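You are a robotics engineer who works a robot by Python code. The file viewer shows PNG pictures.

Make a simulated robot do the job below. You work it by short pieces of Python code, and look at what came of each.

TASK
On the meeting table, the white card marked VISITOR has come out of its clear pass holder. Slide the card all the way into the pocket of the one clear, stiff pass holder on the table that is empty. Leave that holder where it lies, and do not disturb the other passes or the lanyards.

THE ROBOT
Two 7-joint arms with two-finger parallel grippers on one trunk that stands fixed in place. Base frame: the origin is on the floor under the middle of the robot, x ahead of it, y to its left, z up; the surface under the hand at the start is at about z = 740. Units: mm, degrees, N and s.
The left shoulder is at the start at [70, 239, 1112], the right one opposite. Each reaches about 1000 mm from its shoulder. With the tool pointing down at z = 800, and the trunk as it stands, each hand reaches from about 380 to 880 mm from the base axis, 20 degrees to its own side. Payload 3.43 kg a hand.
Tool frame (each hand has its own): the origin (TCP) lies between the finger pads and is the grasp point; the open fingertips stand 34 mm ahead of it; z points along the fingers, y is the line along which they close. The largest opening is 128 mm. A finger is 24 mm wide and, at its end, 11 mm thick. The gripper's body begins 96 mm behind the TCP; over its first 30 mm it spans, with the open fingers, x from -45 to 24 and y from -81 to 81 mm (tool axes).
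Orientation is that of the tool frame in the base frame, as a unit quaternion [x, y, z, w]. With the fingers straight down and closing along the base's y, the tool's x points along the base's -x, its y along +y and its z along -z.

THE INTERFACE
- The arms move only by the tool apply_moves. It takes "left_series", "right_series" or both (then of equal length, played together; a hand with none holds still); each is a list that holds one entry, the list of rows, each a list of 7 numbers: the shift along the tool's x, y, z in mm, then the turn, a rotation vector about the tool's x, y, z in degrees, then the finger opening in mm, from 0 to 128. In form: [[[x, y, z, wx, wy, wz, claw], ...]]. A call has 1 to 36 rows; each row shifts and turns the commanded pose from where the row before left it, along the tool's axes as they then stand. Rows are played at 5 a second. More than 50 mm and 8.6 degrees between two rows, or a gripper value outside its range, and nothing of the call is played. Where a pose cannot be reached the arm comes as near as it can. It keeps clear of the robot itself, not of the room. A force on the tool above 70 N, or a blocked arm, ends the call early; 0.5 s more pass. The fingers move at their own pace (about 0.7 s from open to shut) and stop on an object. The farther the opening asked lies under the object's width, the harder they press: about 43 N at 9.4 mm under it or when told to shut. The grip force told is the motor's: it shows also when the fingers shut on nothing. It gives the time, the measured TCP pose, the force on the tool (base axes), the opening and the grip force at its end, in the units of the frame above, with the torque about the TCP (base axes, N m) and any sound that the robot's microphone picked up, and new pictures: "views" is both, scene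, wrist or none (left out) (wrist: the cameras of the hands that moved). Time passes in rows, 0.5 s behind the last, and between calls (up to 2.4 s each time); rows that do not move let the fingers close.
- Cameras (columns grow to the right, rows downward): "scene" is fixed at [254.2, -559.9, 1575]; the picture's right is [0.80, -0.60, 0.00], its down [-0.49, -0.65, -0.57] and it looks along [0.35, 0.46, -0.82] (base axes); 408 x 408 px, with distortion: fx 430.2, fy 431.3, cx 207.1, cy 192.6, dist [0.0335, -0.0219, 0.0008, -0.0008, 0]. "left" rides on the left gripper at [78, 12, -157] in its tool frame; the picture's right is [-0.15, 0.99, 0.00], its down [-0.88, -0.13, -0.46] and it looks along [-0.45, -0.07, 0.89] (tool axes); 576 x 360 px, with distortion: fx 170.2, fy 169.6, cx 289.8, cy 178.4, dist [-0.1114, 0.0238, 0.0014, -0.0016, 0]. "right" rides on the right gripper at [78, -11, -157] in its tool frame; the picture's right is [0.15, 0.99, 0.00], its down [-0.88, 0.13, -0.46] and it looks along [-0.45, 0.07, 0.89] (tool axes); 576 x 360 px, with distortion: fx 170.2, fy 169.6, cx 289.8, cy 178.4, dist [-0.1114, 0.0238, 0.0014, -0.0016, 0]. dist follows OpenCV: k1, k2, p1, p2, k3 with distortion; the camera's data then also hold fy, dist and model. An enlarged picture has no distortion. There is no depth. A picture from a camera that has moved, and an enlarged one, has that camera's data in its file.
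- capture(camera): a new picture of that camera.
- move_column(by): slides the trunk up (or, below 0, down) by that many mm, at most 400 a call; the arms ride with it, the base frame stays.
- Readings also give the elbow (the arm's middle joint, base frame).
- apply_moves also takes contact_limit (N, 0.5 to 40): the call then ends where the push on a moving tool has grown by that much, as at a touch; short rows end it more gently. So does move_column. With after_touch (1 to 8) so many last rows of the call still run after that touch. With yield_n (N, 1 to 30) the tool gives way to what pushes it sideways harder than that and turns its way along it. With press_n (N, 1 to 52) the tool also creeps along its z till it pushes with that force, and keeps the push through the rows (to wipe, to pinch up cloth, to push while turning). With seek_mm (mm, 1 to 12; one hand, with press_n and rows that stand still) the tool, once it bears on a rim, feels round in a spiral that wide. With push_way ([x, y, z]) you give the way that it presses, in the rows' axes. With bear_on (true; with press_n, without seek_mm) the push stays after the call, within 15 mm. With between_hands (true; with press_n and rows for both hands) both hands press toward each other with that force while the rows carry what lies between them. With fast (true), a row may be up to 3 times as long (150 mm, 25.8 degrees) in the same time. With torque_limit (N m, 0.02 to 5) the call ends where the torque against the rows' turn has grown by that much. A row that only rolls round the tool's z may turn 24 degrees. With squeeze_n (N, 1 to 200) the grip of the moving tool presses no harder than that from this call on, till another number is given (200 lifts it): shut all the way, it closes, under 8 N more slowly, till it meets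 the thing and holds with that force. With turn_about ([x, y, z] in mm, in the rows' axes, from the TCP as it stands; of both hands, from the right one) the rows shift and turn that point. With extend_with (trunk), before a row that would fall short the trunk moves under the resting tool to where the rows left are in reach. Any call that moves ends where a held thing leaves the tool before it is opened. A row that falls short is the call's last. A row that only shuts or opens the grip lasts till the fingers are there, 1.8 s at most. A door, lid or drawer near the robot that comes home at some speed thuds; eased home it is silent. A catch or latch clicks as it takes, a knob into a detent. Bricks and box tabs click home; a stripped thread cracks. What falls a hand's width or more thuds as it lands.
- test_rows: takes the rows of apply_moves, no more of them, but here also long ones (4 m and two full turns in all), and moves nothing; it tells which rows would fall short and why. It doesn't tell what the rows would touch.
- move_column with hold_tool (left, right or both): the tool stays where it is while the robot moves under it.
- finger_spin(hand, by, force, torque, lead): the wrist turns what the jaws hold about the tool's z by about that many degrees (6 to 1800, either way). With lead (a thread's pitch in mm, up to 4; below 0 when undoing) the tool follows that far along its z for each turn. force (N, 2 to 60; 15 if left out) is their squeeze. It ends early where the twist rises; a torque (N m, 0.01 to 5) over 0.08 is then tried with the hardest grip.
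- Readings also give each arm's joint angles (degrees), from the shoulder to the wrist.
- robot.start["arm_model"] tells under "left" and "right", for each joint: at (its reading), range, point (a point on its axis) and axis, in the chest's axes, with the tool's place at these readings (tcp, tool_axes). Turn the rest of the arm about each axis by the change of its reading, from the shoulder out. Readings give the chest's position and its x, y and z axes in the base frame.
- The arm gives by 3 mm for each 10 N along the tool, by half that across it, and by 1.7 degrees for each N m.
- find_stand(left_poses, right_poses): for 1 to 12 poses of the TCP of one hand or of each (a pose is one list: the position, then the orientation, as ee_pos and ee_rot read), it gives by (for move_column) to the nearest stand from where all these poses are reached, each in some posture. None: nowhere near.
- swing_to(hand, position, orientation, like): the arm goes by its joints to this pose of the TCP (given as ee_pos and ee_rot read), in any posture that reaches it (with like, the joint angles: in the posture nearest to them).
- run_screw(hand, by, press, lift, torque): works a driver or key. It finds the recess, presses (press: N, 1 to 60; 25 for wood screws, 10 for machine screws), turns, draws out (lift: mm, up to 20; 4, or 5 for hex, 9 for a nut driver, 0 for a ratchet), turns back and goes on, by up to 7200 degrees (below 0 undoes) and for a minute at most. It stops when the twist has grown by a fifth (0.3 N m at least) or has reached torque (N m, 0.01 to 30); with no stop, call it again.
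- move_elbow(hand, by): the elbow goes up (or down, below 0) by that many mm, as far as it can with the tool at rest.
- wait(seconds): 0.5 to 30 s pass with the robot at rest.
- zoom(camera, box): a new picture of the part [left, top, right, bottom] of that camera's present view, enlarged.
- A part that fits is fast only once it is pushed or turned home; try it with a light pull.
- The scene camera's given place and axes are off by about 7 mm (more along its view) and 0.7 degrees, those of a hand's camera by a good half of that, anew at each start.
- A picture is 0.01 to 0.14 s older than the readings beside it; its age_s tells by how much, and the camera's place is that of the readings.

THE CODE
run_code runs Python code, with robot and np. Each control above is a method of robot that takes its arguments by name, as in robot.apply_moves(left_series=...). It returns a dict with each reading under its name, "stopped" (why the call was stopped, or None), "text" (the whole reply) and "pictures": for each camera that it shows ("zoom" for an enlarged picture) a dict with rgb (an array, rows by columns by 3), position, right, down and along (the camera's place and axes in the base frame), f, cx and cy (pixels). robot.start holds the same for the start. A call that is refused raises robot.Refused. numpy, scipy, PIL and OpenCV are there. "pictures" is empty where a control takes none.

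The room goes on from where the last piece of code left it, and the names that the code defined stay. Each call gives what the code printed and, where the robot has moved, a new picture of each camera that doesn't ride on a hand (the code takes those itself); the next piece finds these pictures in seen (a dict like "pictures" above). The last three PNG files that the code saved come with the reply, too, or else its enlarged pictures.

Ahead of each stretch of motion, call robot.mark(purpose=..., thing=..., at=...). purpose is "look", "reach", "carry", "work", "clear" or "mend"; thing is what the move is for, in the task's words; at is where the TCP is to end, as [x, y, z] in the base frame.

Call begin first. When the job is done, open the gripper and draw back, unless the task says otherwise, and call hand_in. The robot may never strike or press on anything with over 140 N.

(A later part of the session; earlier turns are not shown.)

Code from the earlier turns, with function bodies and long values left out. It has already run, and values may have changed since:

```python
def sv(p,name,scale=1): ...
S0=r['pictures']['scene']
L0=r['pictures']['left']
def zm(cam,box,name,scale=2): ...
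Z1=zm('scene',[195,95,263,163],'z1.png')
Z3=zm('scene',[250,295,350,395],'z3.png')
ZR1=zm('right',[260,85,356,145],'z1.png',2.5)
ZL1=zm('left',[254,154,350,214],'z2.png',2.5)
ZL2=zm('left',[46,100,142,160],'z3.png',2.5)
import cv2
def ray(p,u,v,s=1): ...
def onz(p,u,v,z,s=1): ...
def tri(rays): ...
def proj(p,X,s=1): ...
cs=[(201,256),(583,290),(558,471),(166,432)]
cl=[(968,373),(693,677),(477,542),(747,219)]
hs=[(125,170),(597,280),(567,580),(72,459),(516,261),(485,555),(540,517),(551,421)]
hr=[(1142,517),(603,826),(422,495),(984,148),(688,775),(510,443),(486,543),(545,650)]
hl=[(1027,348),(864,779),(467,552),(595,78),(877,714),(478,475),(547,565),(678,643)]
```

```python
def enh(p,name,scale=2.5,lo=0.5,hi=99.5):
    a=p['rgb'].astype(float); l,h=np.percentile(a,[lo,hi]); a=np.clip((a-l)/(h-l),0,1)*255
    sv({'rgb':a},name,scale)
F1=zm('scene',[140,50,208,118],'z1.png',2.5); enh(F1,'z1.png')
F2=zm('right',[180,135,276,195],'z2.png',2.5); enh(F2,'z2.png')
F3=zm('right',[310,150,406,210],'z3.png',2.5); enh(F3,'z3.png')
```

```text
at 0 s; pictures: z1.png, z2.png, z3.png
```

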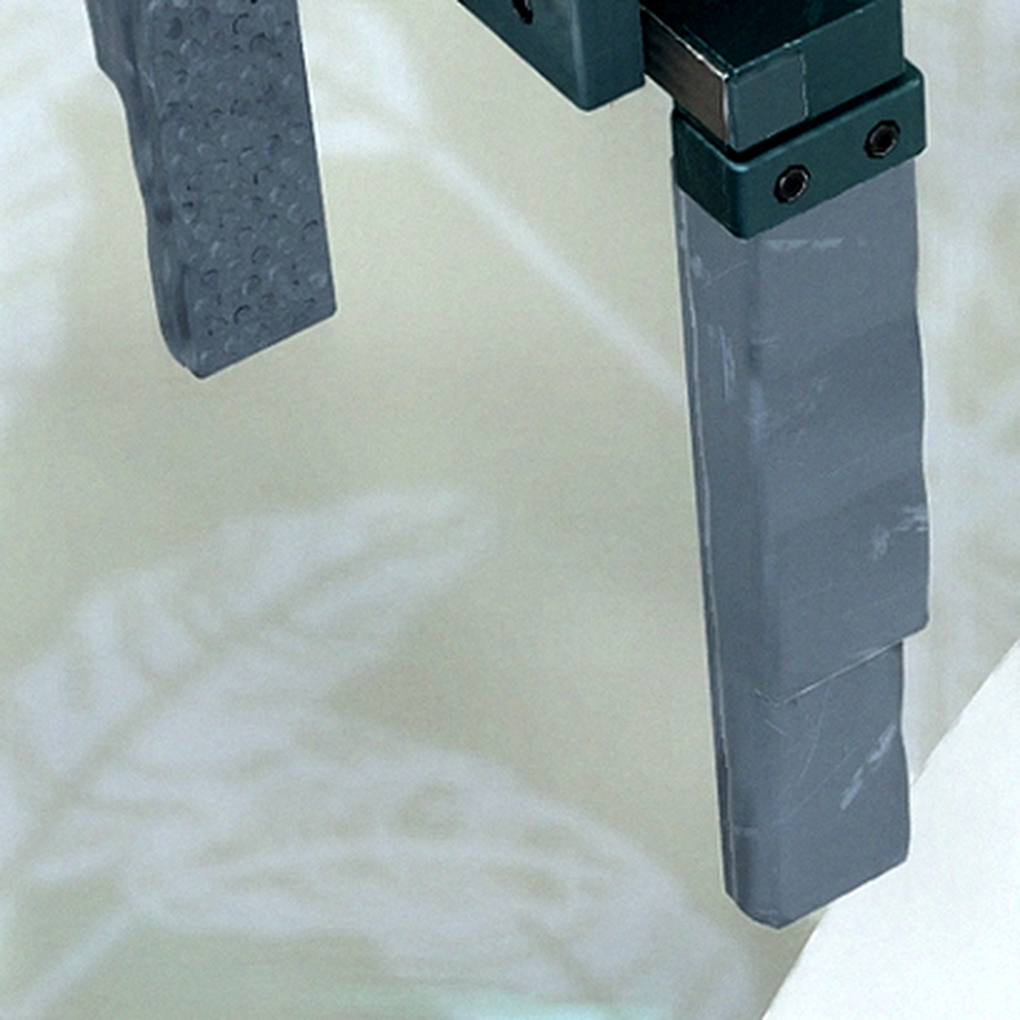

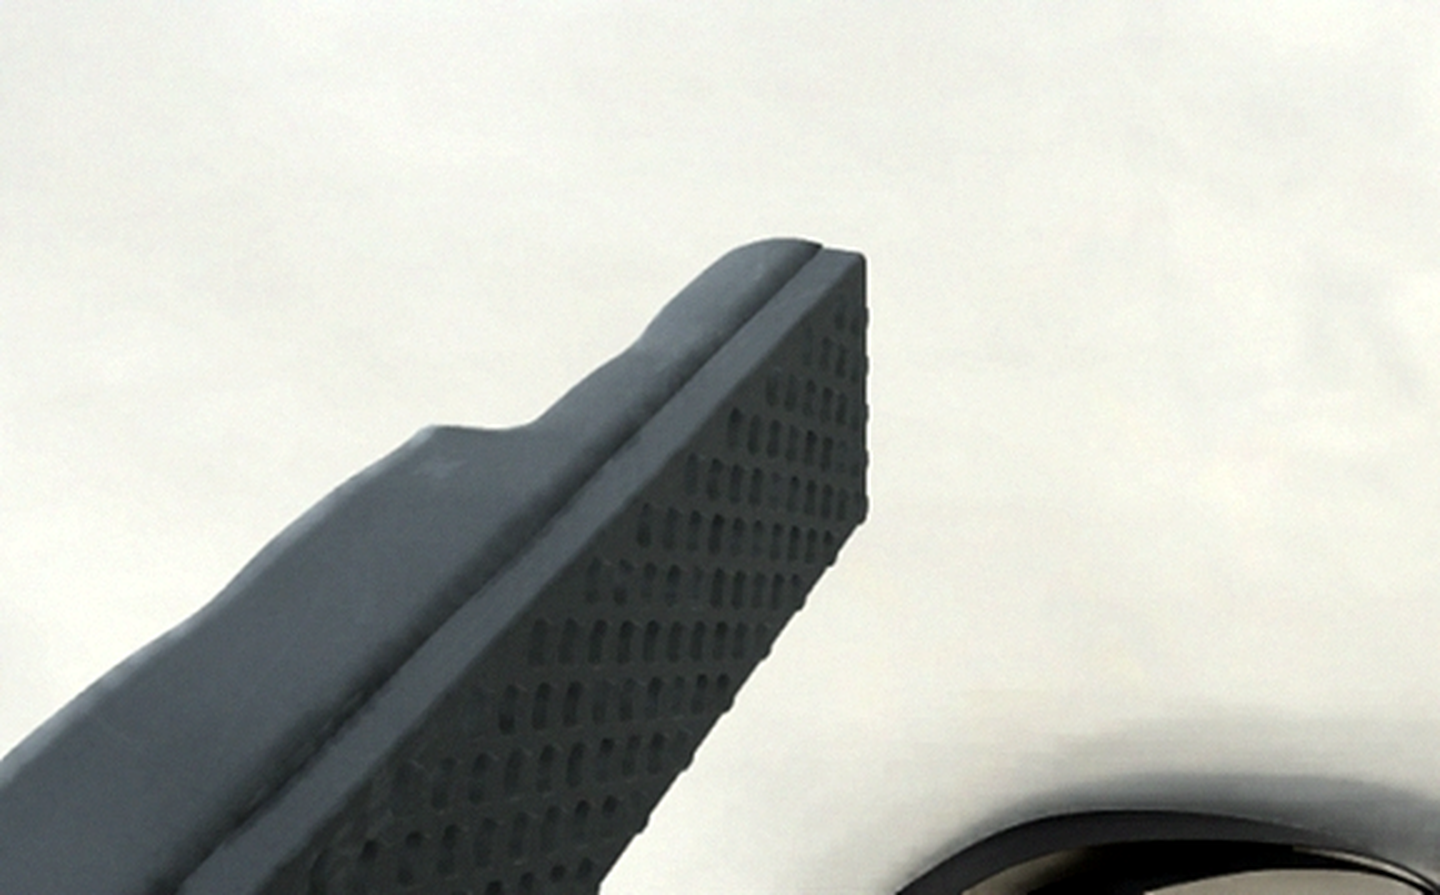

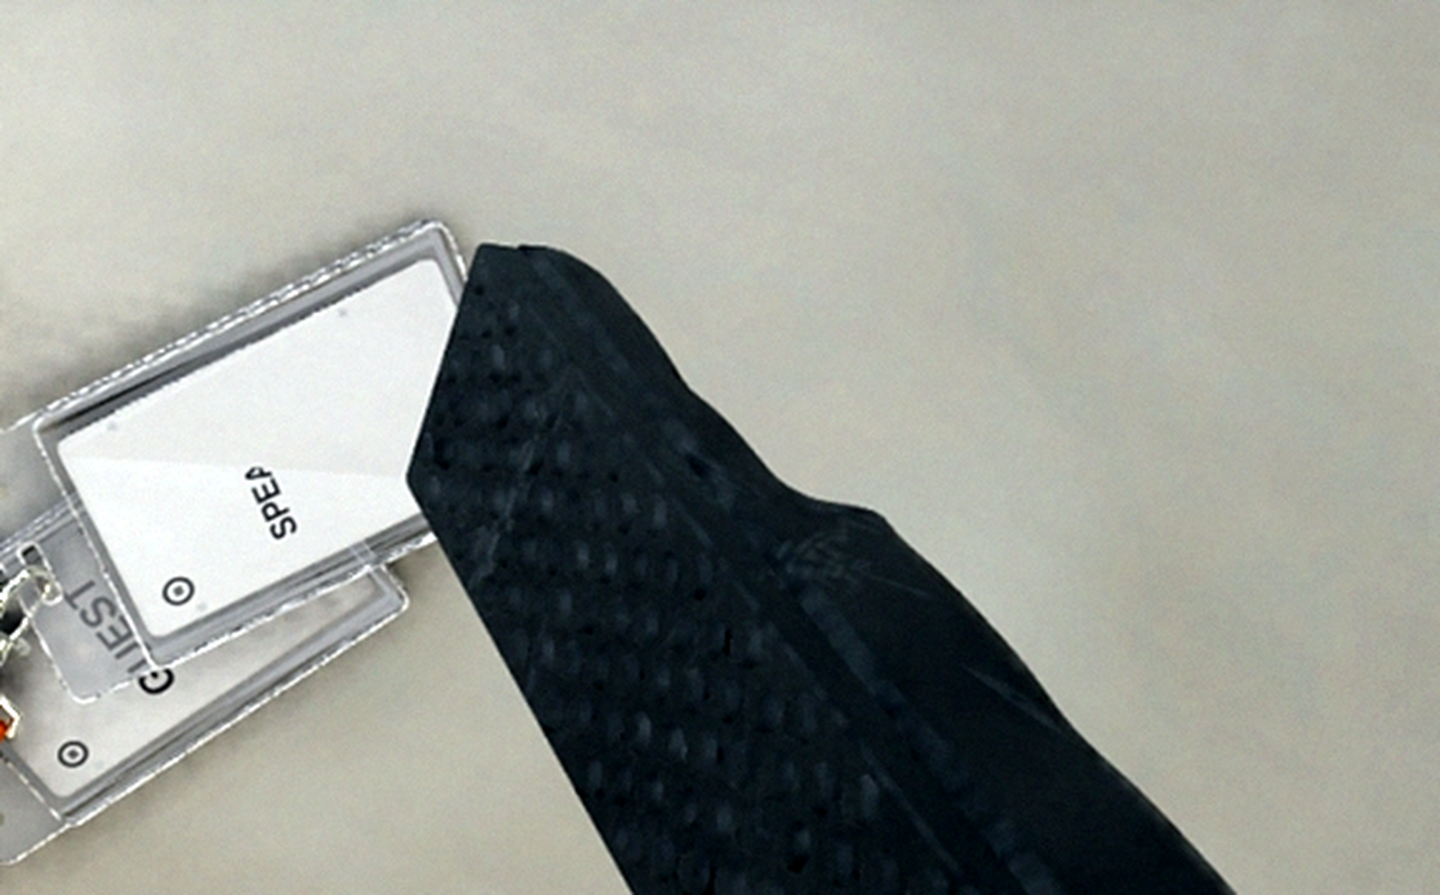

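```python
from scipy.spatial.transform import Rotation as Rot, Slerp
def Rdown(yaw,lean=0,roll=0):
    # yaw: direction (deg) of the tool's -x in the base; lean>0: fingers point toward tool +x
    R0_=np.array([[-1,0,0],[0,1,0],[0,0,-1.]])
    return Rot.from_euler('z',yaw,degrees=True)*Rot.from_matrix(R0_)*Rot.from_euler('y',lean,degrees=True)*Rot.from_euler('x',roll,degrees=True)
def pose(p,R): return [float(x) for x in p]+[float(x) for x in R.as_quat()]
cc=np.array([756.6,56.4,0]); ca=np.array([np.cos(np.radians(-44.4)),np.sin(np.radians(-44.4)),0])
for s in (0,15,25,33,40,45):
    p=cc+s*ca+[0,0,774]
    try: print(s,p,robot.find_stand(right_poses=[pose(p,Rdown(-44.4))])['text'])
    except Exception as e: print(s,e)
print(robot.find_stand(right_poses=[pose([600,-550,785],Rdown(-51,-5))],left_poses=[pose([490,-430,780],Rdown(-51,-40))])['text'])
st=dict(robot.start)
def cur(h): return np.array(st[h+'_ee_pos'],float),Rot.from_quat(st[h+'_ee_rot'])
def row(p0,R0_,p1,R1,w): return [float(x) for x in np.r_[R0_.inv().apply(np.array(p1)-p0),(R0_.inv()*R1).as_rotvec(degrees=True),w]]
for s in (0,15,25,33,40):
    p=cc+s*ca+[0,0,774]
    print(s,robot.test_rows(right_series=[[row(*cur('right'),p,Rdown(-44.4),70)]],left_series=[[row(*cur('left'),[430,170,980],Rdown(-30,-15),0)]])['text'])
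```

```text
0 [756.6  56.4 774. ] by: None
15 [767.32  45.91 774.  ] by: None
25 [774.46  38.91 774.  ] by: None
33 [780.18  33.31 774.  ] by: None
40 [785.18  28.41 774.  ] by: None
45 [788.75  24.92 774.  ] by: None
by: None
0 every row is in reach
15 every row is in reach
25 every row is in reach
33 every row is in reach
40 every row is in reach
at 0 s; pictures: scene
```

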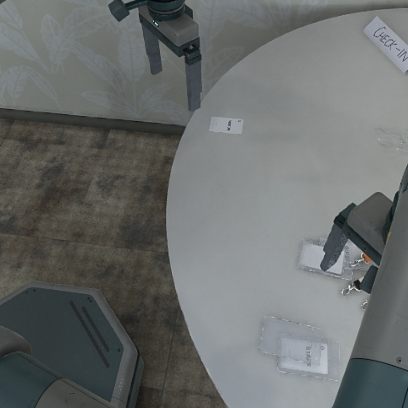

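```python
print(robot.find_stand(right_poses=[pose(*cur('right'))]))
print(robot.find_stand(right_poses=[pose([600,-550,785],Rdown(-51,-5))]))
for s in (45,60,80,120):
    p=cc+s*ca+[0,0,774]
    print(s,p,robot.test_rows(right_series=[[row(*cur('right'),p,Rdown(-44.4),70)]],left_series=[[row(*cur('left'),[430,170,980],Rdown(-30,-15),0)]])['text'])
AM=robot.start['arm_model']
def fk(h,q,chest=None):
    m=AM[h]; T=np.eye(4); pts=[]
    for i in range(7):
        a=np.array(m['axis'][i]);a=a/np.linalg.norm(a);p=np.array(m['point'][i])
        pts.append(T[:3,:3]@p+T[:3,3])
        R=Rot.from_rotvec(a*np.radians(q[i]-m['at'][i])).as_matrix()
        M=np.eye(4);M[:3,:3]=R;M[:3,3]=p-R@p;T=T@M
    C=np.array(st['chest axes']).T; c=np.array(st['chest position']) if chest is None else np.array(chest)
    return c+C@(T[:3,:3]@np.array(m['tcp'])+T[:3,3]),Rot.from_matrix(C@T[:3,:3]@np.array(m['tool_axes']).T),[c+C@x for x in pts]
from scipy.optimize import least_squares
def ik(h,p,R,q0,chest=None):
    rg=np.array(AM[h]['range']); q0=np.clip(q0,rg[:,0]+.1,rg[:,1]-.1)
    def f(q):
        a,b,_=fk(h,q,chest); return np.r_[a-p,(b*R.inv()).as_rotvec(degrees=True)*5,(q-q0)*0.02]
    r=least_squares(f,q0,bounds=(rg[:,0],rg[:,1])); return r.x,np.linalg.norm(r.fun[:6])
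for h in ('left','right'): 
    a,b,pts=fk(h,st[h+'_joint angles']);print(a,b.as_quat())
for s in (0,25,33,40):
  for dz in (0,-60,-100):
    q,e=ik('right',cc+s*ca+[0,0,774],Rdown(-44.4),np.array(st['right_joint angles']),np.array(st['chest position'])+[0,0,dz]);print(s,dz,q,round(e,2))
for dz in (0,-100):
  ch=np.array(st['chest position'])+[0,0,dz]
  q,e=ik('right',np.array([600,-550,785]),Rdown(-51,-5),np.array(st['right_joint angles']),ch);print(q,e,fk('right',q,ch)[2][3])
  for yaw in (-51,-70):
   for lean in (-30,-45):
    q,e=ik('left',np.array([490,-430,780]),Rdown(yaw,lean),np.array(st['left_joint angles']),ch);print(yaw,lean,Rdown(yaw,lean).apply([0,0,1]),q,round(e,2),fk('left',q,ch)[2][3],fk('left',q,ch)[2][5])
```

```text
{'stopped': None, 'text': 'by: 0.0', 'by': 0.0, 'pictures': {}}
{'stopped': None, 'text': 'by: 0.0', 'by': 0.0, 'pictures': {}}
45 [788.75  24.92 774.  ] right hand would fall short: row 1 (row 1: the arm is stretched; short by 5.0 mm and 0.0 degrees; no clear posture reaches the last pose from here; it does with the tool turned by [21.0, -21.0, 0.0] degrees about the base axes; with extend_with the robot looks for a place from which the rows are in reach)
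60 [799.47  14.42 774.  ] right hand would fall short: row 1 (row 1: the arm is stretched; short by 15.0 mm and 1.0 degrees; no clear posture reaches the last pose from here; it does with the tool turned by [21.0, -21.0, 0.0] degrees about the base axes; with extend_with the robot looks for a place from which the rows are in reach)
80 [813.76   0.43 774.  ] right hand would fall short: row 1 (row 1: the arm is stretched; short by 28.0 mm and 2.0 degrees; no clear posture reaches the last pose from here; it does with the tool turned by [21.0, -21.0, 0.0] degrees about the base axes; with extend_with the robot looks for a place from which the rows are in reach)
120 [842.34 -27.56 774.  ] right hand would fall short: row 1 (row 1: the arm is stretched; short by 55.0 mm and 4.0 degrees; no clear posture reaches the last pose from here; it does with the tool turned by [21.0, -21.0, 0.0] degrees about the base axes; with extend_with the robot looks for a place from which the rows are in reach)
[597.19  45.16 999.89] [-0.  1. -0.  0.]
[ 543.41 -501.42 1036.52] [-0.  1. -0.  0.]
0 0 [  78.44   -9.45  -78.22   31.79 -107.57   87.38  -95.14] 0.03
0 -60 [  82.58   -7.93  -76.78   35.99 -105.84   92.29  -92.85] 0.02
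0 -100 [  85.6    -7.69  -76.     36.78 -104.34   95.14  -92.31] 0.02
25 0 [  79.76  -11.97  -78.93   21.81 -105.93   85.53 -102.16] 0.06
25 -60 [  83.66   -9.42  -77.38   28.31 -104.97   90.88  -98.68] 0.04
25 -100 [  86.62   -9.03  -76.61   29.39 -103.79   93.85  -98.03] 0.03
33 0 [  80.44  -14.1   -79.35   15.6  -104.97   84.51 -106.04] 0.15
33 -60 [  84.09  -10.31  -77.65   24.91 -104.59   90.3  -101.05] 0.05
33 -100 [  87.03   -9.83  -76.87   26.2  -103.55   93.33 -100.3 ] 0.04
40 0 [  80.98  -15.85  -79.8    10.44 -104.04   83.53 -109.31] 1.68
40 -60 [  84.55  -11.48  -77.94   21.05 -104.17   89.68 -103.59] 0.07
40 -100 [  87.45  -10.82  -77.15   22.72 -103.27   92.79 -102.66] 0.06
[  66.86   66.11  -71.25   87.43 -103.78   85.43 -108.64] 0.00658351334257663 [ 260.5  -618.89 1042.65]
-51 -30 [ 0.31 -0.39 -0.87] [  68.88  -23.    -90.     73.94 -133.34   67.79 -131.32] 33.64 [426.64  41.73 974.84] [ 418.98 -296.32  977.75]
-51 -45 [ 0.44 -0.55 -0.71] [  62.25  -23.    -90.08   76.84 -152.6    64.79 -125.65] 4.0 [408.34  41.72 934.58] [ 385.79 -295.49  945.92]
-70 -30 [ 0.17 -0.47 -0.87] [  70.78  -23.    -90.01   69.3  -121.64   60.99 -154.89] 18.9 [431.    41.73 986.71] [ 449.11 -295.88  980.33]
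-70 -45 [ 0.24 -0.66 -0.71] [  74.3   -20.31 -100.09   75.06 -131.26   44.03 -138.73] 0.01 [ 445.17   60.36 1001.1 ] [ 432.88 -273.19  946.89]
[  75.95   66.96  -68.87   89.13 -100.41   96.46 -108.83] 0.005254182925258636 [ 263.51 -622.03  976.2 ]
-51 -30 [ 0.31 -0.39 -0.87] [  84.4   -23.    -90.     77.43 -119.43   67.79 -126.91] 34.67 [450.44  41.73 975.09] [ 421.81 -295.19  977.88]
-51 -45 [ 0.44 -0.55 -0.71] [  78.07  -23.    -90.01   82.4  -139.73   67.06 -119.23] 7.43 [444.01  41.73 933.42] [ 387.42 -291.44  945.24]
-70 -30 [ 0.17 -0.47 -0.87] [  85.17  -23.    -90.     72.63 -109.     61.53 -151.07] 18.43 [450.9   41.73 980.17] [ 450.45 -296.42  980.19]
-70 -45 [ 0.24 -0.66 -0.71] [  82.87  -19.77  -93.18   79.98 -123.76   50.55 -139.63] 0.01 [459.52  63.58 961.81] [ 432.88 -273.19  946.88]
at 0 s; pictures: scene
```

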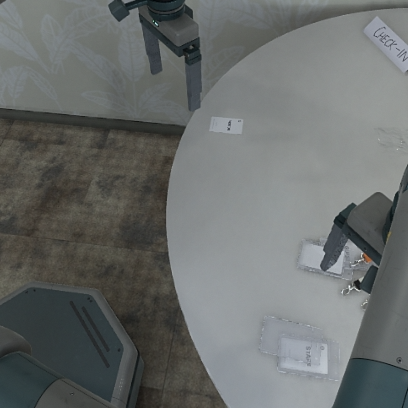

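```python
for a in [(0,294),(455,340)]: print(onz(S0,*a,0,2.5))
for a in [(750,322),(1060,0)]: print(onz(L0,*a,0,2))
ch=np.array(st['chest position'])+[0,0,-80]
q,e=ik('right',cc+30*ca+[0,0,800],Rdown(-44.4),np.array(st['right_joint angles']),ch);print(q,e,fk('right',q,ch)[2])
for p,R in [([470,130,918],Rdown(-40,-15)),([450,100,900],Rdown(-70,-25)),([480,80,880],Rdown(-72,-45))]:
    q,e=ik('left',np.array(p),R,np.array(st['left_joint angles']),ch);print(q,round(e,2),fk('left',q,ch)[2][3],fk('left',q,ch)[2][5])
print(robot.find_stand(left_poses=[pose([490,-430,780],Rdown(-75,-48))]))
print(robot.find_stand(right_poses=[pose([600,-550,785],Rdown(-51,-5))],left_poses=[pose([490,-430,780],Rdown(-75,-48))])['text'])
print(robot.find_stand(right_poses=[pose([550,-490,780],Rdown(-51,0))],left_poses=[pose([490,-430,780],Rdown(-75,-48))])['text'])
# finger corners versus nominal camera
p0,Rr=cur('right')
for P,pt in [(F2,[12,-64,34]),(F2,[-12,-64,34]),(F3,[12,64,34]),(F3,[-12,64,34])]:
    print(pt,proj(P,p0+Rr.apply(pt),2.5))
```

```text
[ 361.59 1324.42    0.  ]
[1024.82  671.31    0.  ]
[1050.88  619.23    0.  ]
[ 238.66 1379.49    0.  ]
[  87.33   -9.5   -76.67   27.47 -103.46   93.95  -99.4 ] 0.03888796831624102 [array([  70.74, -163.59, 1032.27]), array([  70.75, -239.79, 1032.25]), array([ 197.37, -218.58, 1026.34]), array([ 487.88, -137.65, 1020.38]), array([ 593.73,  -99.47, 1020.18]), array([ 777.99,   35.36, 1036.01]), array([778.  ,  35.39, 981.01])]
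[  92.22   40.71  -70.72  132.57  -86.54   94.87 -127.95] 0.01 [ 414.76  495.2  1056.44] [ 423.17  169.23 1145.97]
[  84.31   44.12  -66.56  135.96  -88.02   83.2  -158.18] 0.01 [ 398.66  515.89 1012.69] [ 415.85  193.7  1113.9 ]
[  75.19   52.17  -68.68  135.88  -97.83   58.8  -168.51] 0.01 [350.88 558.83 970.45] [ 428.39  238.69 1046.9 ]
{'stopped': None, 'text': 'by: -100.0', 'by': -100.0, 'pictures': {}}
by: -100.0
by: -100.0
[12, -64, 34] [876.17 187.4 ]
[-12, -64, 34] [874.69 458.39]
[12, 64, 34] [477.35 186.4 ]
[-12, 64, 34] [399.08 432.04]
at 0 s; pictures: scene
```

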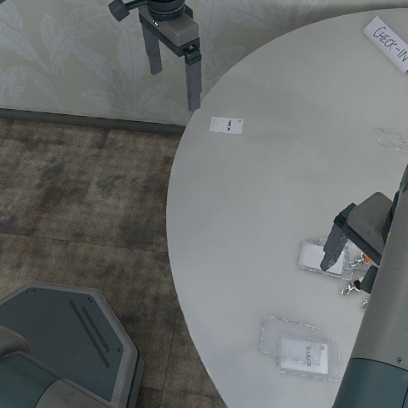

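```python
def upd(r,hands=('left','right'),show=True):
    st.update({k:v for k,v in r.items() if k!='pictures'})
    if show:
        print('t',r['time_s'],'stopped:',r['stopped'],'chest',r.get('chest position'))
        for h in hands:
            p,R=cur(h); M=R.as_matrix()
            print(h,p,'yaw %.2f lean %.2f roll %.2f'%(np.degrees(np.arctan2(-M[0,1],M[1,1])),np.degrees(np.arcsin(M[2,0])),np.degrees(np.arcsin(-M[2,1]))),'F',r[h+'_ft_force'],'T',r[h+'_ft_torque'],'w',r[h+'_gripper_width'],r[h+'_gripper_force'],r[h+'_joint angles'])
    return r
def bez(P,t):
    P=[np.array(p,float) for p in P]
    while len(P)>1: P=[a*(1-t)+b*t for a,b in zip(P[:-1],P[1:])]
    return P[0]
def path(h,ctrl,R1,w1,n,w0=None,pad=0,start=None,wspan=(0,1),rspan=(0,1)):
    p0,R0_=cur(h) if start is None else start
    w0=min(128,max(0,st[h+'_gripper_width'])) if w0 is None else w0
    ts=np.linspace(0,1,300);C=np.array([bez([p0]+list(ctrl),t) for t in ts]);L=np.r_[0,np.cumsum(np.linalg.norm(np.diff(C,axis=0),axis=1))]+ts*1e-9
    sl=Slerp([0,1],Rot.concatenate([R0_,R1]));rows=[];pp,Rp=p0,R0_
    for i in range(1,n+1):
        t=i/n;s=t*t*(3-2*t)
        p=np.array([np.interp(s*L[-1],L,C[:,k]) for k in range(3)]);R=sl(np.clip((s-rspan[0])/(rspan[1]-rspan[0]),0,1))
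        sw=np.clip((s-wspan[0])/(wspan[1]-wspan[0]),0,1)
        rows.append(row(pp,Rp,p,R,w0+(w1-w0)*sw));pp,Rp=p,R
    return rows+[[0,0,0,0,0,0,float(w1)]]*pad
pg=cc+30*ca
robot.mark(purpose='reach',thing='the white card marked VISITOR',at=[float(pg[0]),float(pg[1]),774.])
upd(robot.move_column(by=-100))
rr=path('right',[[700,-60,930],pg+[0,0,880],pg+[0,0,800]],Rdown(-44.4),72,22)
ll=path('left',[[490,130,900]],Rdown(-35,-15),0,12,pad=10)
t=robot.test_rows(right_series=[rr],left_series=[ll])['text'];print(t)
if t.startswith('every'):
    r=upd(robot.apply_moves(right_series=[rr],left_series=[ll],views='wrist'))
    R1p=r['pictures']['right'];sv(R1p,'r.png',2);sv(r['pictures']['left'],'l.png',2)
```

```text
t 1.9 stopped: None chest [3.9, -1.4, 1013.5]
left [599.6  43.8 897. ] yaw 0.11 lean 0.11 roll -0.00 F [-0.4, -0.1, 0.7] T [0.02, -0.02, -0.01] w 128.1 0.0 [95.6, 19.7, -78.8, 93.8, -83.9, 102.6, -104.7]
right [ 547.7 -502.7  932. ] yaw -0.11 lean 0.23 roll -0.11 F [0.7, 0.4, -0.8] T [0.0, 0.0, 0.0] w 127.9 0.0 [89.6, 67.2, -64.0, 96.2, -87.2, 115.3, -150.4]
every row is in reach
t 7.5 stopped: None chest [4.4, 1.7, 1011.0]
left [489.2 131.2 901.3] yaw -35.02 lean -14.98 roll 0.10 F [0.5, 0.4, -0.1] T [0.03, 0.0, -0.02] w 0.1 33.7 [95.0, 40.4, -73.6, 130.0, -86.9, 93.9, -125.0]
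right [775.5  35.9 801.7] yaw -44.05 lean -0.51 roll 0.04 F [-0.3, 0.5, 0.0] T [-0.02, -0.05, 0.0] w 71.9 0.1 [93.4, -6.8, -93.2, 33.4, -85.7, 90.4, -95.7]
at 8 s; pictures: scene, r.png, l.png
```

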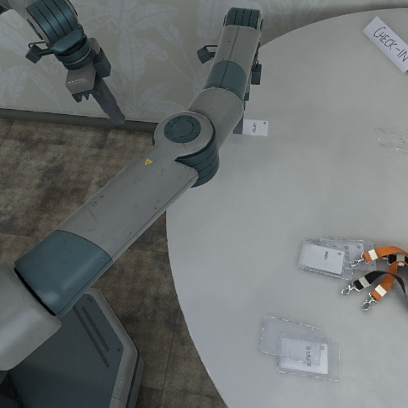

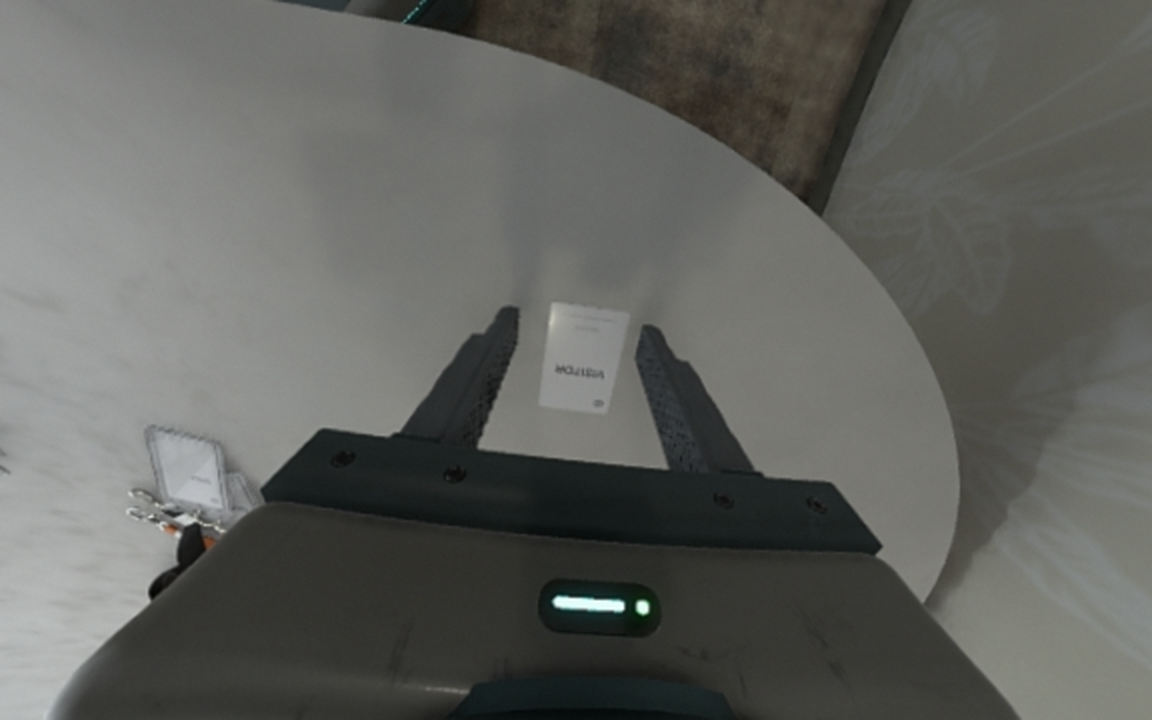

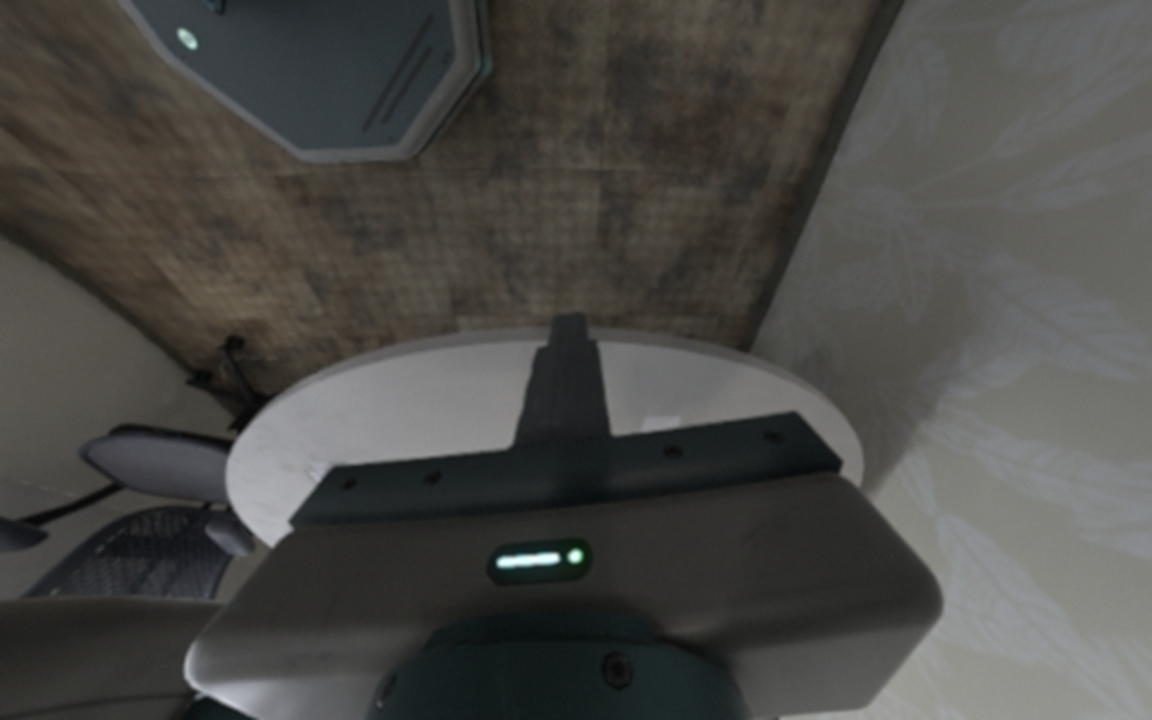

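```python
ZR2=zm('right',[236,143,350,214],'z1.png',2.5); pose2=cur('right')
for pt in [[12,-36,34],[-12,-36,34],[12,36,34],[-12,36,34]]: print(pt,proj(ZR2,pose2[0]+pose2[1].apply(pt),2.5))
for a in [(630,311),(607,414),(539,405),(552,302)]: print(onz(R1p,*a,741,2))
ZS2=zm('scene',[215,95,283,163],'z2.png',2.5)
ZS3=zm('scene',[290,215,408,333],'z3.png',2.5)
print({k:v for k,v in ZR2.items() if k!='rgb'})
```

```text
[12, -36, 34] [328.13 117.17]
[-12, -36, 34] [311.35 345.82]
[12, 36, 34] [1069.75  219.94]
[-12, 36, 34] [1016.02  438.18]
[792.37  64.4  741.  ]
[855.14   3.99 741.  ]
[816.89 -34.21 741.  ]
[756.66  25.51 741.  ]
{'position': array([709.3,  82.4, 958.3]), 'right': array([0.58, 0.81, 0.  ]), 'down': array([ 0.72, -0.52,  0.46]), 'along': array([ 0.38, -0.27, -0.89]), 'f': 838.2, 'cx': 270.9, 'cy': 178.9, 'age_s': 0.03}
at 8 s; pictures: z1.png, z2.png, z3.png
```

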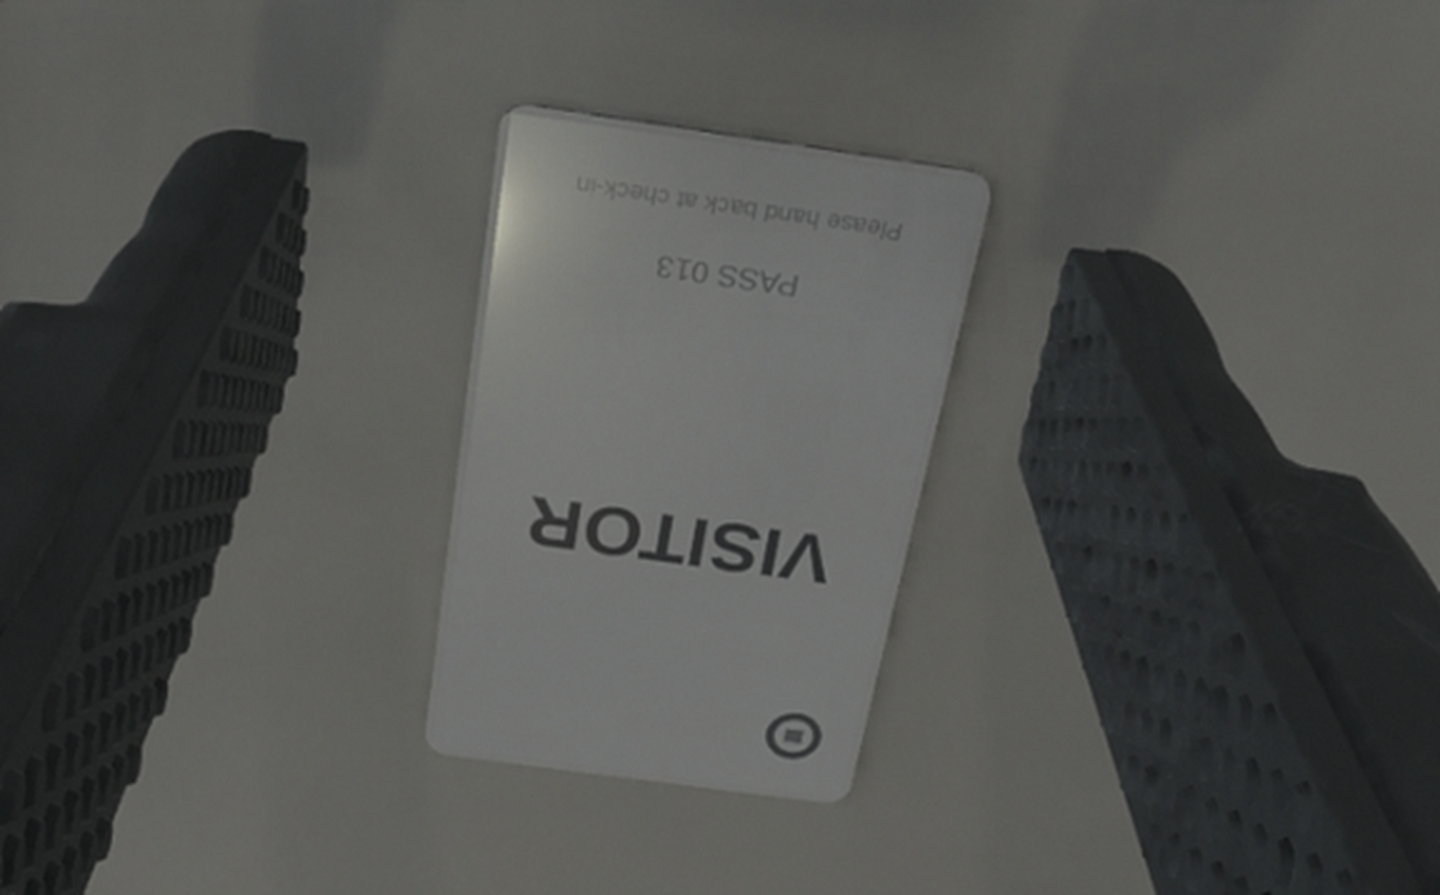

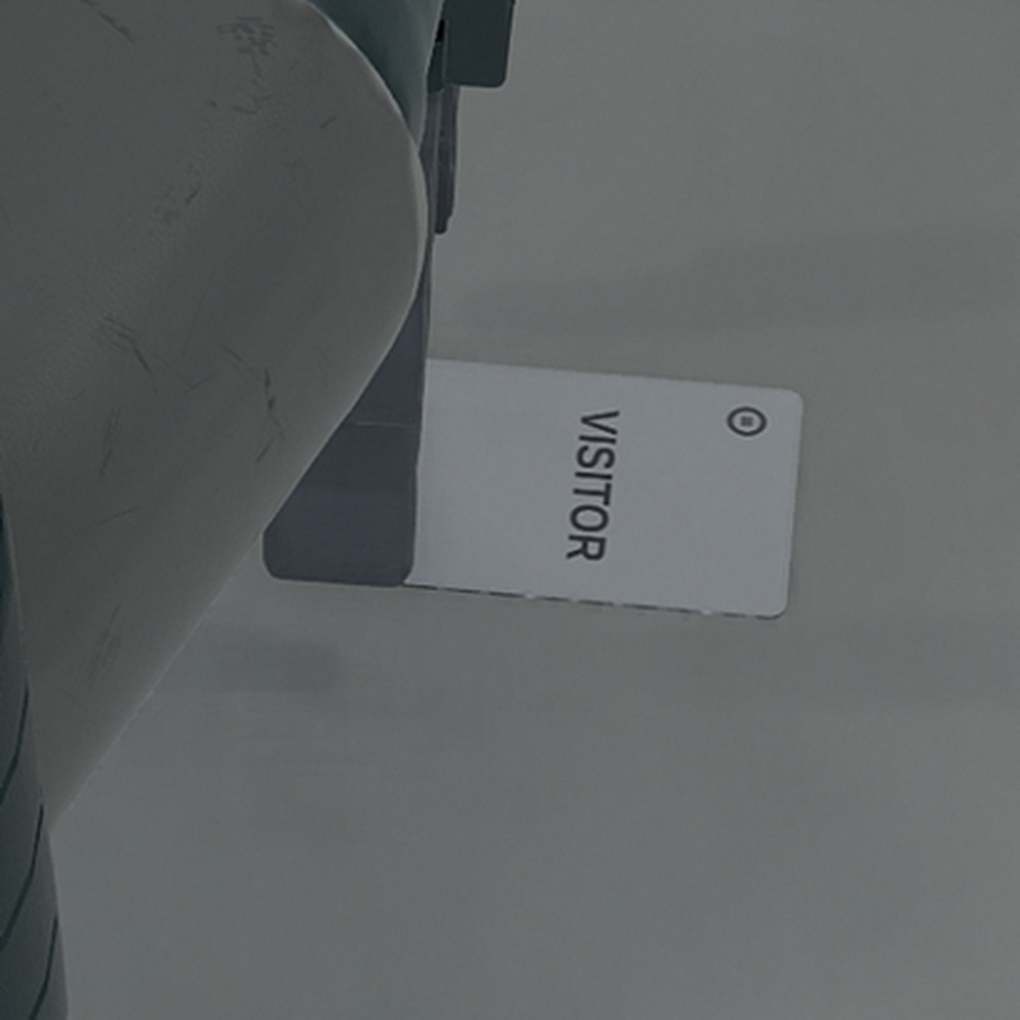

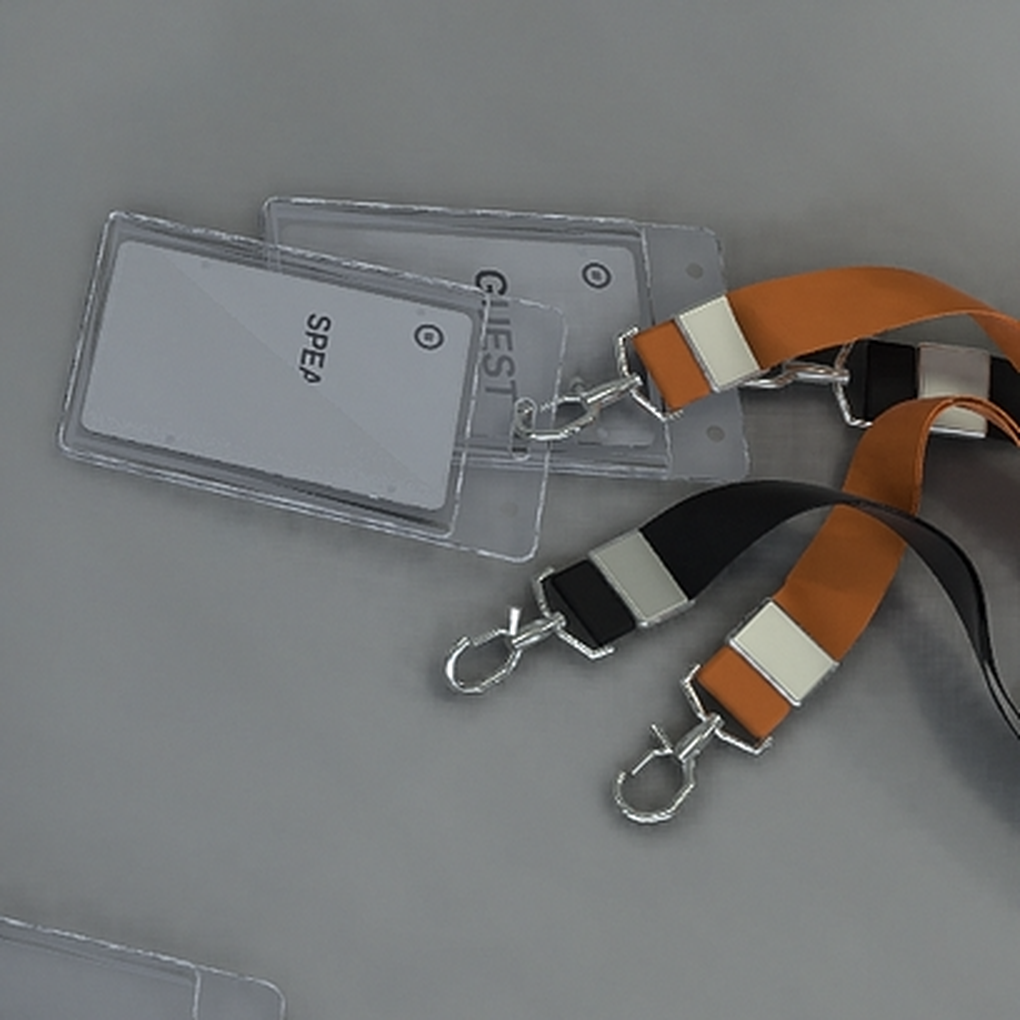

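```python
np.set_printoptions(precision=3,suppress=True)
poseR0=(np.array(robot.start['right_ee_pos']),Rot.from_quat(robot.start['right_ee_rot']))
poseL0=(np.array(robot.start['left_ee_pos']),Rot.from_quat(robot.start['left_ee_rot']))
for P,ps in [(F2,poseR0),(ZR2,pose2),(R1p,pose2),(L0,poseL0),(r['pictures']['left'],cur('left'))]:
    print(ps[1].inv().apply(P['position']-ps[0]),[ps[1].inv().apply(P[k]) for k in ('right','down','along')])
def mount(h):
    s=1 if h=='right' else -1
    M=np.array([[0.148*s,0.989,0],[-0.880,0.131*s,-0.456],[-0.451,0.067*s,0.890]]).T
    return np.array([78,-11.3 if h=='right' else 11.6,-157.]),Rot.from_matrix(M)
def intool(P,m):
    Q=dict(P);M=m[1].as_matrix();Q.update(position=m[0],right=M[:,0],down=M[:,1],along=M[:,2]);return Q
mR=mount('right')
for P,a in [(F2,(865,254)),(F2,(867,520)),(F3,(480,244)),(F3,(407,482)),(ZR2,(307,142)),(ZR2,(295,362)),(ZR2,(1070,249)),(ZR2,(1018,461))]:
    print(onz(intool(P,mR),*a,34,2.5))
cpx=[(994,173),(849,806),(423,752),(502,102)]
C=[onz(ZR2,*a,741,2.5) for a in cpx];print(np.array(C),np.mean(C,0),[np.linalg.norm(C[i]-C[i-1]) for i in range(4)])
print(onz(ZS2,805,390,741,2.5),onz(ZS2,786,618,741,2.5))
Z3b=zm('scene',[250,295,350,395],'z3.png')
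print(r['text'])
```

```text
[  76.803  -11.34  -156.217] [array([0.149, 0.989, 0.001]), array([-0.878,  0.133, -0.46 ]), array([-0.455,  0.067,  0.888])]
[  78.512  -12.718 -157.297] [array([ 0.145,  0.989, -0.003]), array([-0.881,  0.128, -0.455]), array([-0.45 ,  0.068,  0.891])]
[  78.512  -12.718 -157.297] [array([ 0.145,  0.989, -0.003]), array([-0.881,  0.128, -0.455]), array([-0.45 ,  0.068,  0.891])]
[  78.09    11.356 -156.244] [array([-0.148,  0.989, -0.001]), array([-0.88 , -0.132, -0.456]), array([-0.451, -0.066,  0.89 ])]
[  76.465   11.383 -157.127] [array([-0.147,  0.989,  0.001]), array([-0.881, -0.131, -0.455]), array([-0.45 , -0.068,  0.89 ])]
[  8.161 -64.925  34.   ]
[-15.982 -64.676  34.   ]
[ 8.626 66.101 34.   ]
[-15.13   66.381  34.   ]
[  8.384 -36.667  34.   ]
[-14.886 -36.295  34.   ]
[ 8.449 37.775 34.   ]
[-15.129  37.905  34.   ]
[[794.06   64.251 741.   ]
 [856.357   3.903 741.   ]
 [817.817 -35.169 741.   ]
 [756.243  25.495 741.   ]] [806.119  14.62  741.   ] [np.float64(54.14979178642441), np.float64(86.73426742928667), np.float64(54.88101822990227), np.float64(86.4371592561658)]
[878.627  -4.617 741.   ] [839.46  -43.672 741.   ]
time_s: 7.5
left_ee_pos: [489.2, 131.2, 901.3]
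left_ee_rot: [0.298, 0.945, -0.04, 0.124]
left_ft_force: [0.5, 0.4, -0.1]
left_ft_torque: [0.03, 0.0, -0.02]
left_gripper_width: 0.1
left_gripper_force: 33.7
left_joint angles: [95.0, 40.4, -73.6, 130.0, -86.9, 93.9, -125.0]
left_elbow: [415.3, 492.0, 1050.5]
right_ee_pos: [775.5, 35.9, 801.7]
right_ee_rot: [0.375, 0.927, -0.002, 0.004]
right_ft_force: [-0.3, 0.5, 0.0]
right_ft_torque: [-0.02, -0.05, 0.0]
right_gripper_width: 71.9
right_gripper_force: 0.1
right_joint angles: [93.4, -6.8, -93.2, 33.4, -85.7, 90.4, -95.7]
right_elbow: [492.5, -156.3, 1037.3]
left joints allow a turn about the tool's z of: [40.0, -290.0]
right joints allow a turn about the tool's z of: [270.0, -70.0]
trunk travel left (down, up): [-492.0, 448.0]
chest position: [4.4, 1.7, 1011.0]
chest axes: [[1.0, 0.0, -0.0047], [0.0, 1.0, -0.0013], [0.0047, 0.0013, 1.0]]
at 8 s; pictures: z3.png
```

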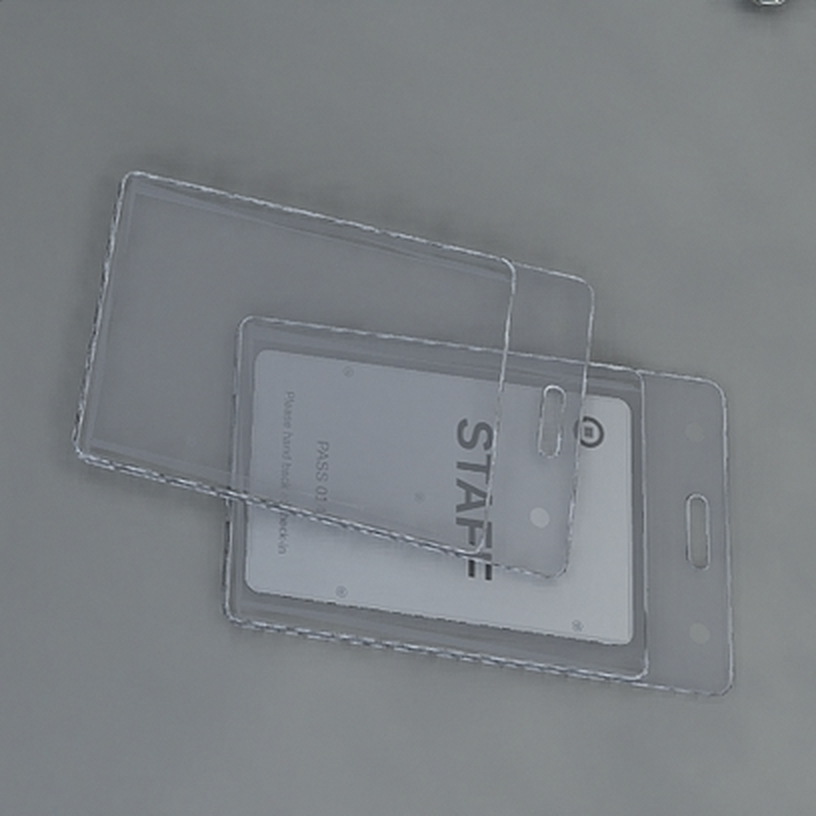

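```python
np.set_printoptions(precision=2,suppress=True)
mR=(np.array([80.45,-11.85,-154.6]),mount('right')[1])
def inbase(P,m,ps): return intool(P,(ps[0]+ps[1].apply(m[0]),ps[1]*m[1]))
def fused(h,P):
    m=mount(h);Rc=Rot.from_matrix(np.array([P['right'],P['down'],P['along']]).T)*m[1].inv()
    p,R=cur(h);Rm=Rot.concatenate([R,Rc]).mean()
    return (p+P['position']-Rc.apply(m[0]))/2,Rm
def ypr(R):
    M=R.as_matrix();return np.degrees([np.arctan2(-M[0,1],M[1,1]),np.arcsin(M[2,0]),np.arcsin(-M[2,1])])
pose2=fused('right',ZR2);print(pose2[0],ypr(pose2[1]))
C=np.array([onz(inbase(ZR2,mR,pose2),*a,741,2.5) for a in cpx]);cc=C.mean(0);ax=(C[1]+C[2]-C[0]-C[3]);cyaw=np.degrees(np.arctan2(ax[1],ax[0]));ca=ax/np.linalg.norm(ax)
print(cc,cyaw,[np.linalg.norm(C[i]-C[i-1]) for i in range(4)])
pg=cc-28*ca;pg[2]=777.5
robot.mark(purpose='reach',thing='the white card marked VISITOR',at=[float(pg[0]),float(pg[1]),774.])
rr=path('right',[pg+[0,0,8],pg],Rdown(cyaw),62,7,start=pose2)+[[0,0,0.6,0,0,0,62]]*12
t=robot.test_rows(right_series=[rr])['text'];print(t)
if t.startswith('every'):
    r=upd(robot.apply_moves(right_series=[rr],contact_limit=3),['right']);print(r['text'])
    ZR3=zm('right',[236,143,350,214],'z1.png',2.5);print(fused('right',ZR3)[0],ypr(fused('right',ZR3)[1]))
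```

```text
[774.8   35.72 801.79] [-44.13  -0.46  -0.03]
[803.6   16.81 741.  ] -44.25212551205666 [np.float64(53.51860788351379), np.float64(85.76715923605468), np.float64(54.25928984790797), np.float64(85.49958055827734)]
every row is in reach
t 11.6 stopped: stopped in row 17 (right hand): the force on the tool changed by as much as was asked; the commanded pose now lies on the row's line, as far along as the tool got chest [4.3, 1.8, 1011.0]
right [786.   37.6 773.8] yaw -44.16 lean 0.32 roll 0.13 F [-1.6, 1.2, 1.1] T [0.0, -0.01, 0.03] w 62.7 0.0 [90.9, -11.6, -93.6, 21.7, -86.0, 89.4, -102.7]
time_s: 11.6
left_ee_pos: [489.4, 130.9, 901.0]
left_ee_rot: [0.298, 0.946, -0.04, 0.123]
left_ft_force: [0.5, -1.3, -1.2]
left_ft_torque: [0.01, -0.01, 0.01]
left_gripper_width: 0.1
left_gripper_force: 32.8
left_joint angles: [94.9, 40.3, -73.7, 129.9, -87.0, 93.9, -125.0]
left_elbow: [416.2, 493.1, 1050.1]
right_ee_pos: [786.0, 37.6, 773.8]
right_ee_rot: [0.376, 0.927, 0.0, -0.003]
right_ft_force: [-1.6, 1.2, 1.1]
right_ft_torque: [0.0, -0.01, 0.03]
right_gripper_width: 62.7
right_gripper_force: 0.0
right_joint angles: [90.9, -11.6, -93.6, 21.7, -86.0, 89.4, -102.7]
right_elbow: [486.1, -121.4, 1013.8]
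right joints allow a turn about the tool's z of: [270.0, -70.0]
trunk travel left (down, up): [-491.0, 449.0]
chest position: [4.3, 1.8, 1011.0]
chest axes: [[1.0, 0.0, -0.0045], [0.0, 1.0, -0.0014], [0.0045, 0.0014, 1.0]]
stopped in row 17 (right hand): the force on the tool changed by as much as was asked; the commanded pose now lies on the row's line, as far along as the tool got
[785.7   37.47 774.52] [-44.14   0.32   0.16]
at 12 s; pictures: scene, z1.png
```

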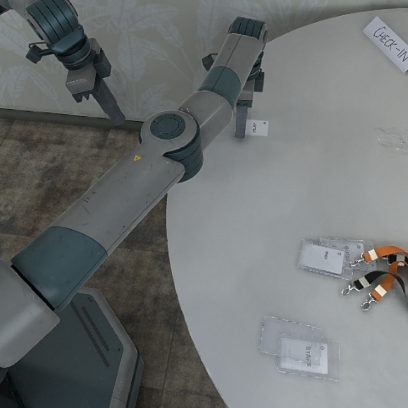

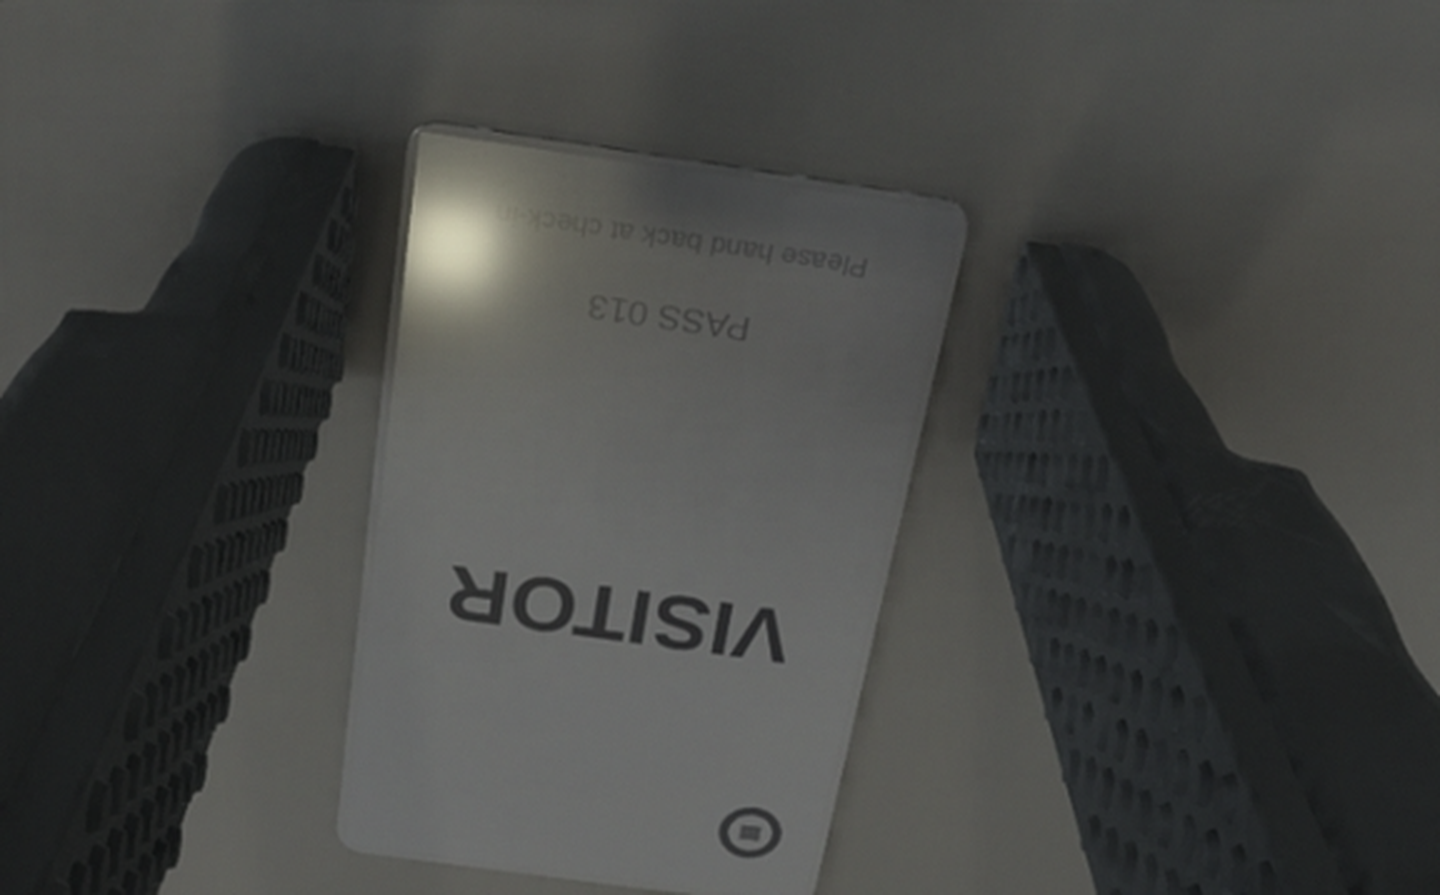

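```python
r=upd(robot.apply_moves(right_series=[[[0,0,0.7,0,0,0,62],[0,0,0,0,0,0,0],[0,0,0,0,0,0,0],[0,0,0,0,0,0,0]]],squeeze_n=7),['right']);print(r['text'][-400:])
BOX=[236,143,350,214]
ZR4=zm('right',BOX,'z1.png',2.5);enh(ZR4,'z1.png');print(fused('right',ZR4)[0],ypr(fused('right',ZR4)[1]))
```

```text
t 13.0 stopped: None chest [4.1, 1.7, 1011.1]
right [785.3  36.5 774.7] yaw -44.56 lean 0.21 roll 0.09 F [0.3, 0.5, 3.0] T [0.05, -0.06, 0.02] w 53.5 8.4 [90.9, -10.6, -93.6, 23.8, -86.1, 89.1, -101.2]
: [0.05, -0.06, 0.02]
right_gripper_width: 53.5
right_gripper_force: 8.4
right_joint angles: [90.9, -10.6, -93.6, 23.8, -86.1, 89.1, -101.2]
right_elbow: [484.3, -125.7, 1018.7]
right joints allow a turn about the tool's z of: [270.0, -70.0]
trunk travel left (down, up): [-491.0, 449.0]
chest position: [4.1, 1.7, 1011.1]
chest axes: [[1.0, 0.0, -0.0044], [0.0, 1.0, -0.0013], [0.0044, 0.0013, 1.0]]
[785.29  35.7  774.48] [-44.6    0.15   0.09]
at 13 s; pictures: scene, z1.png
```

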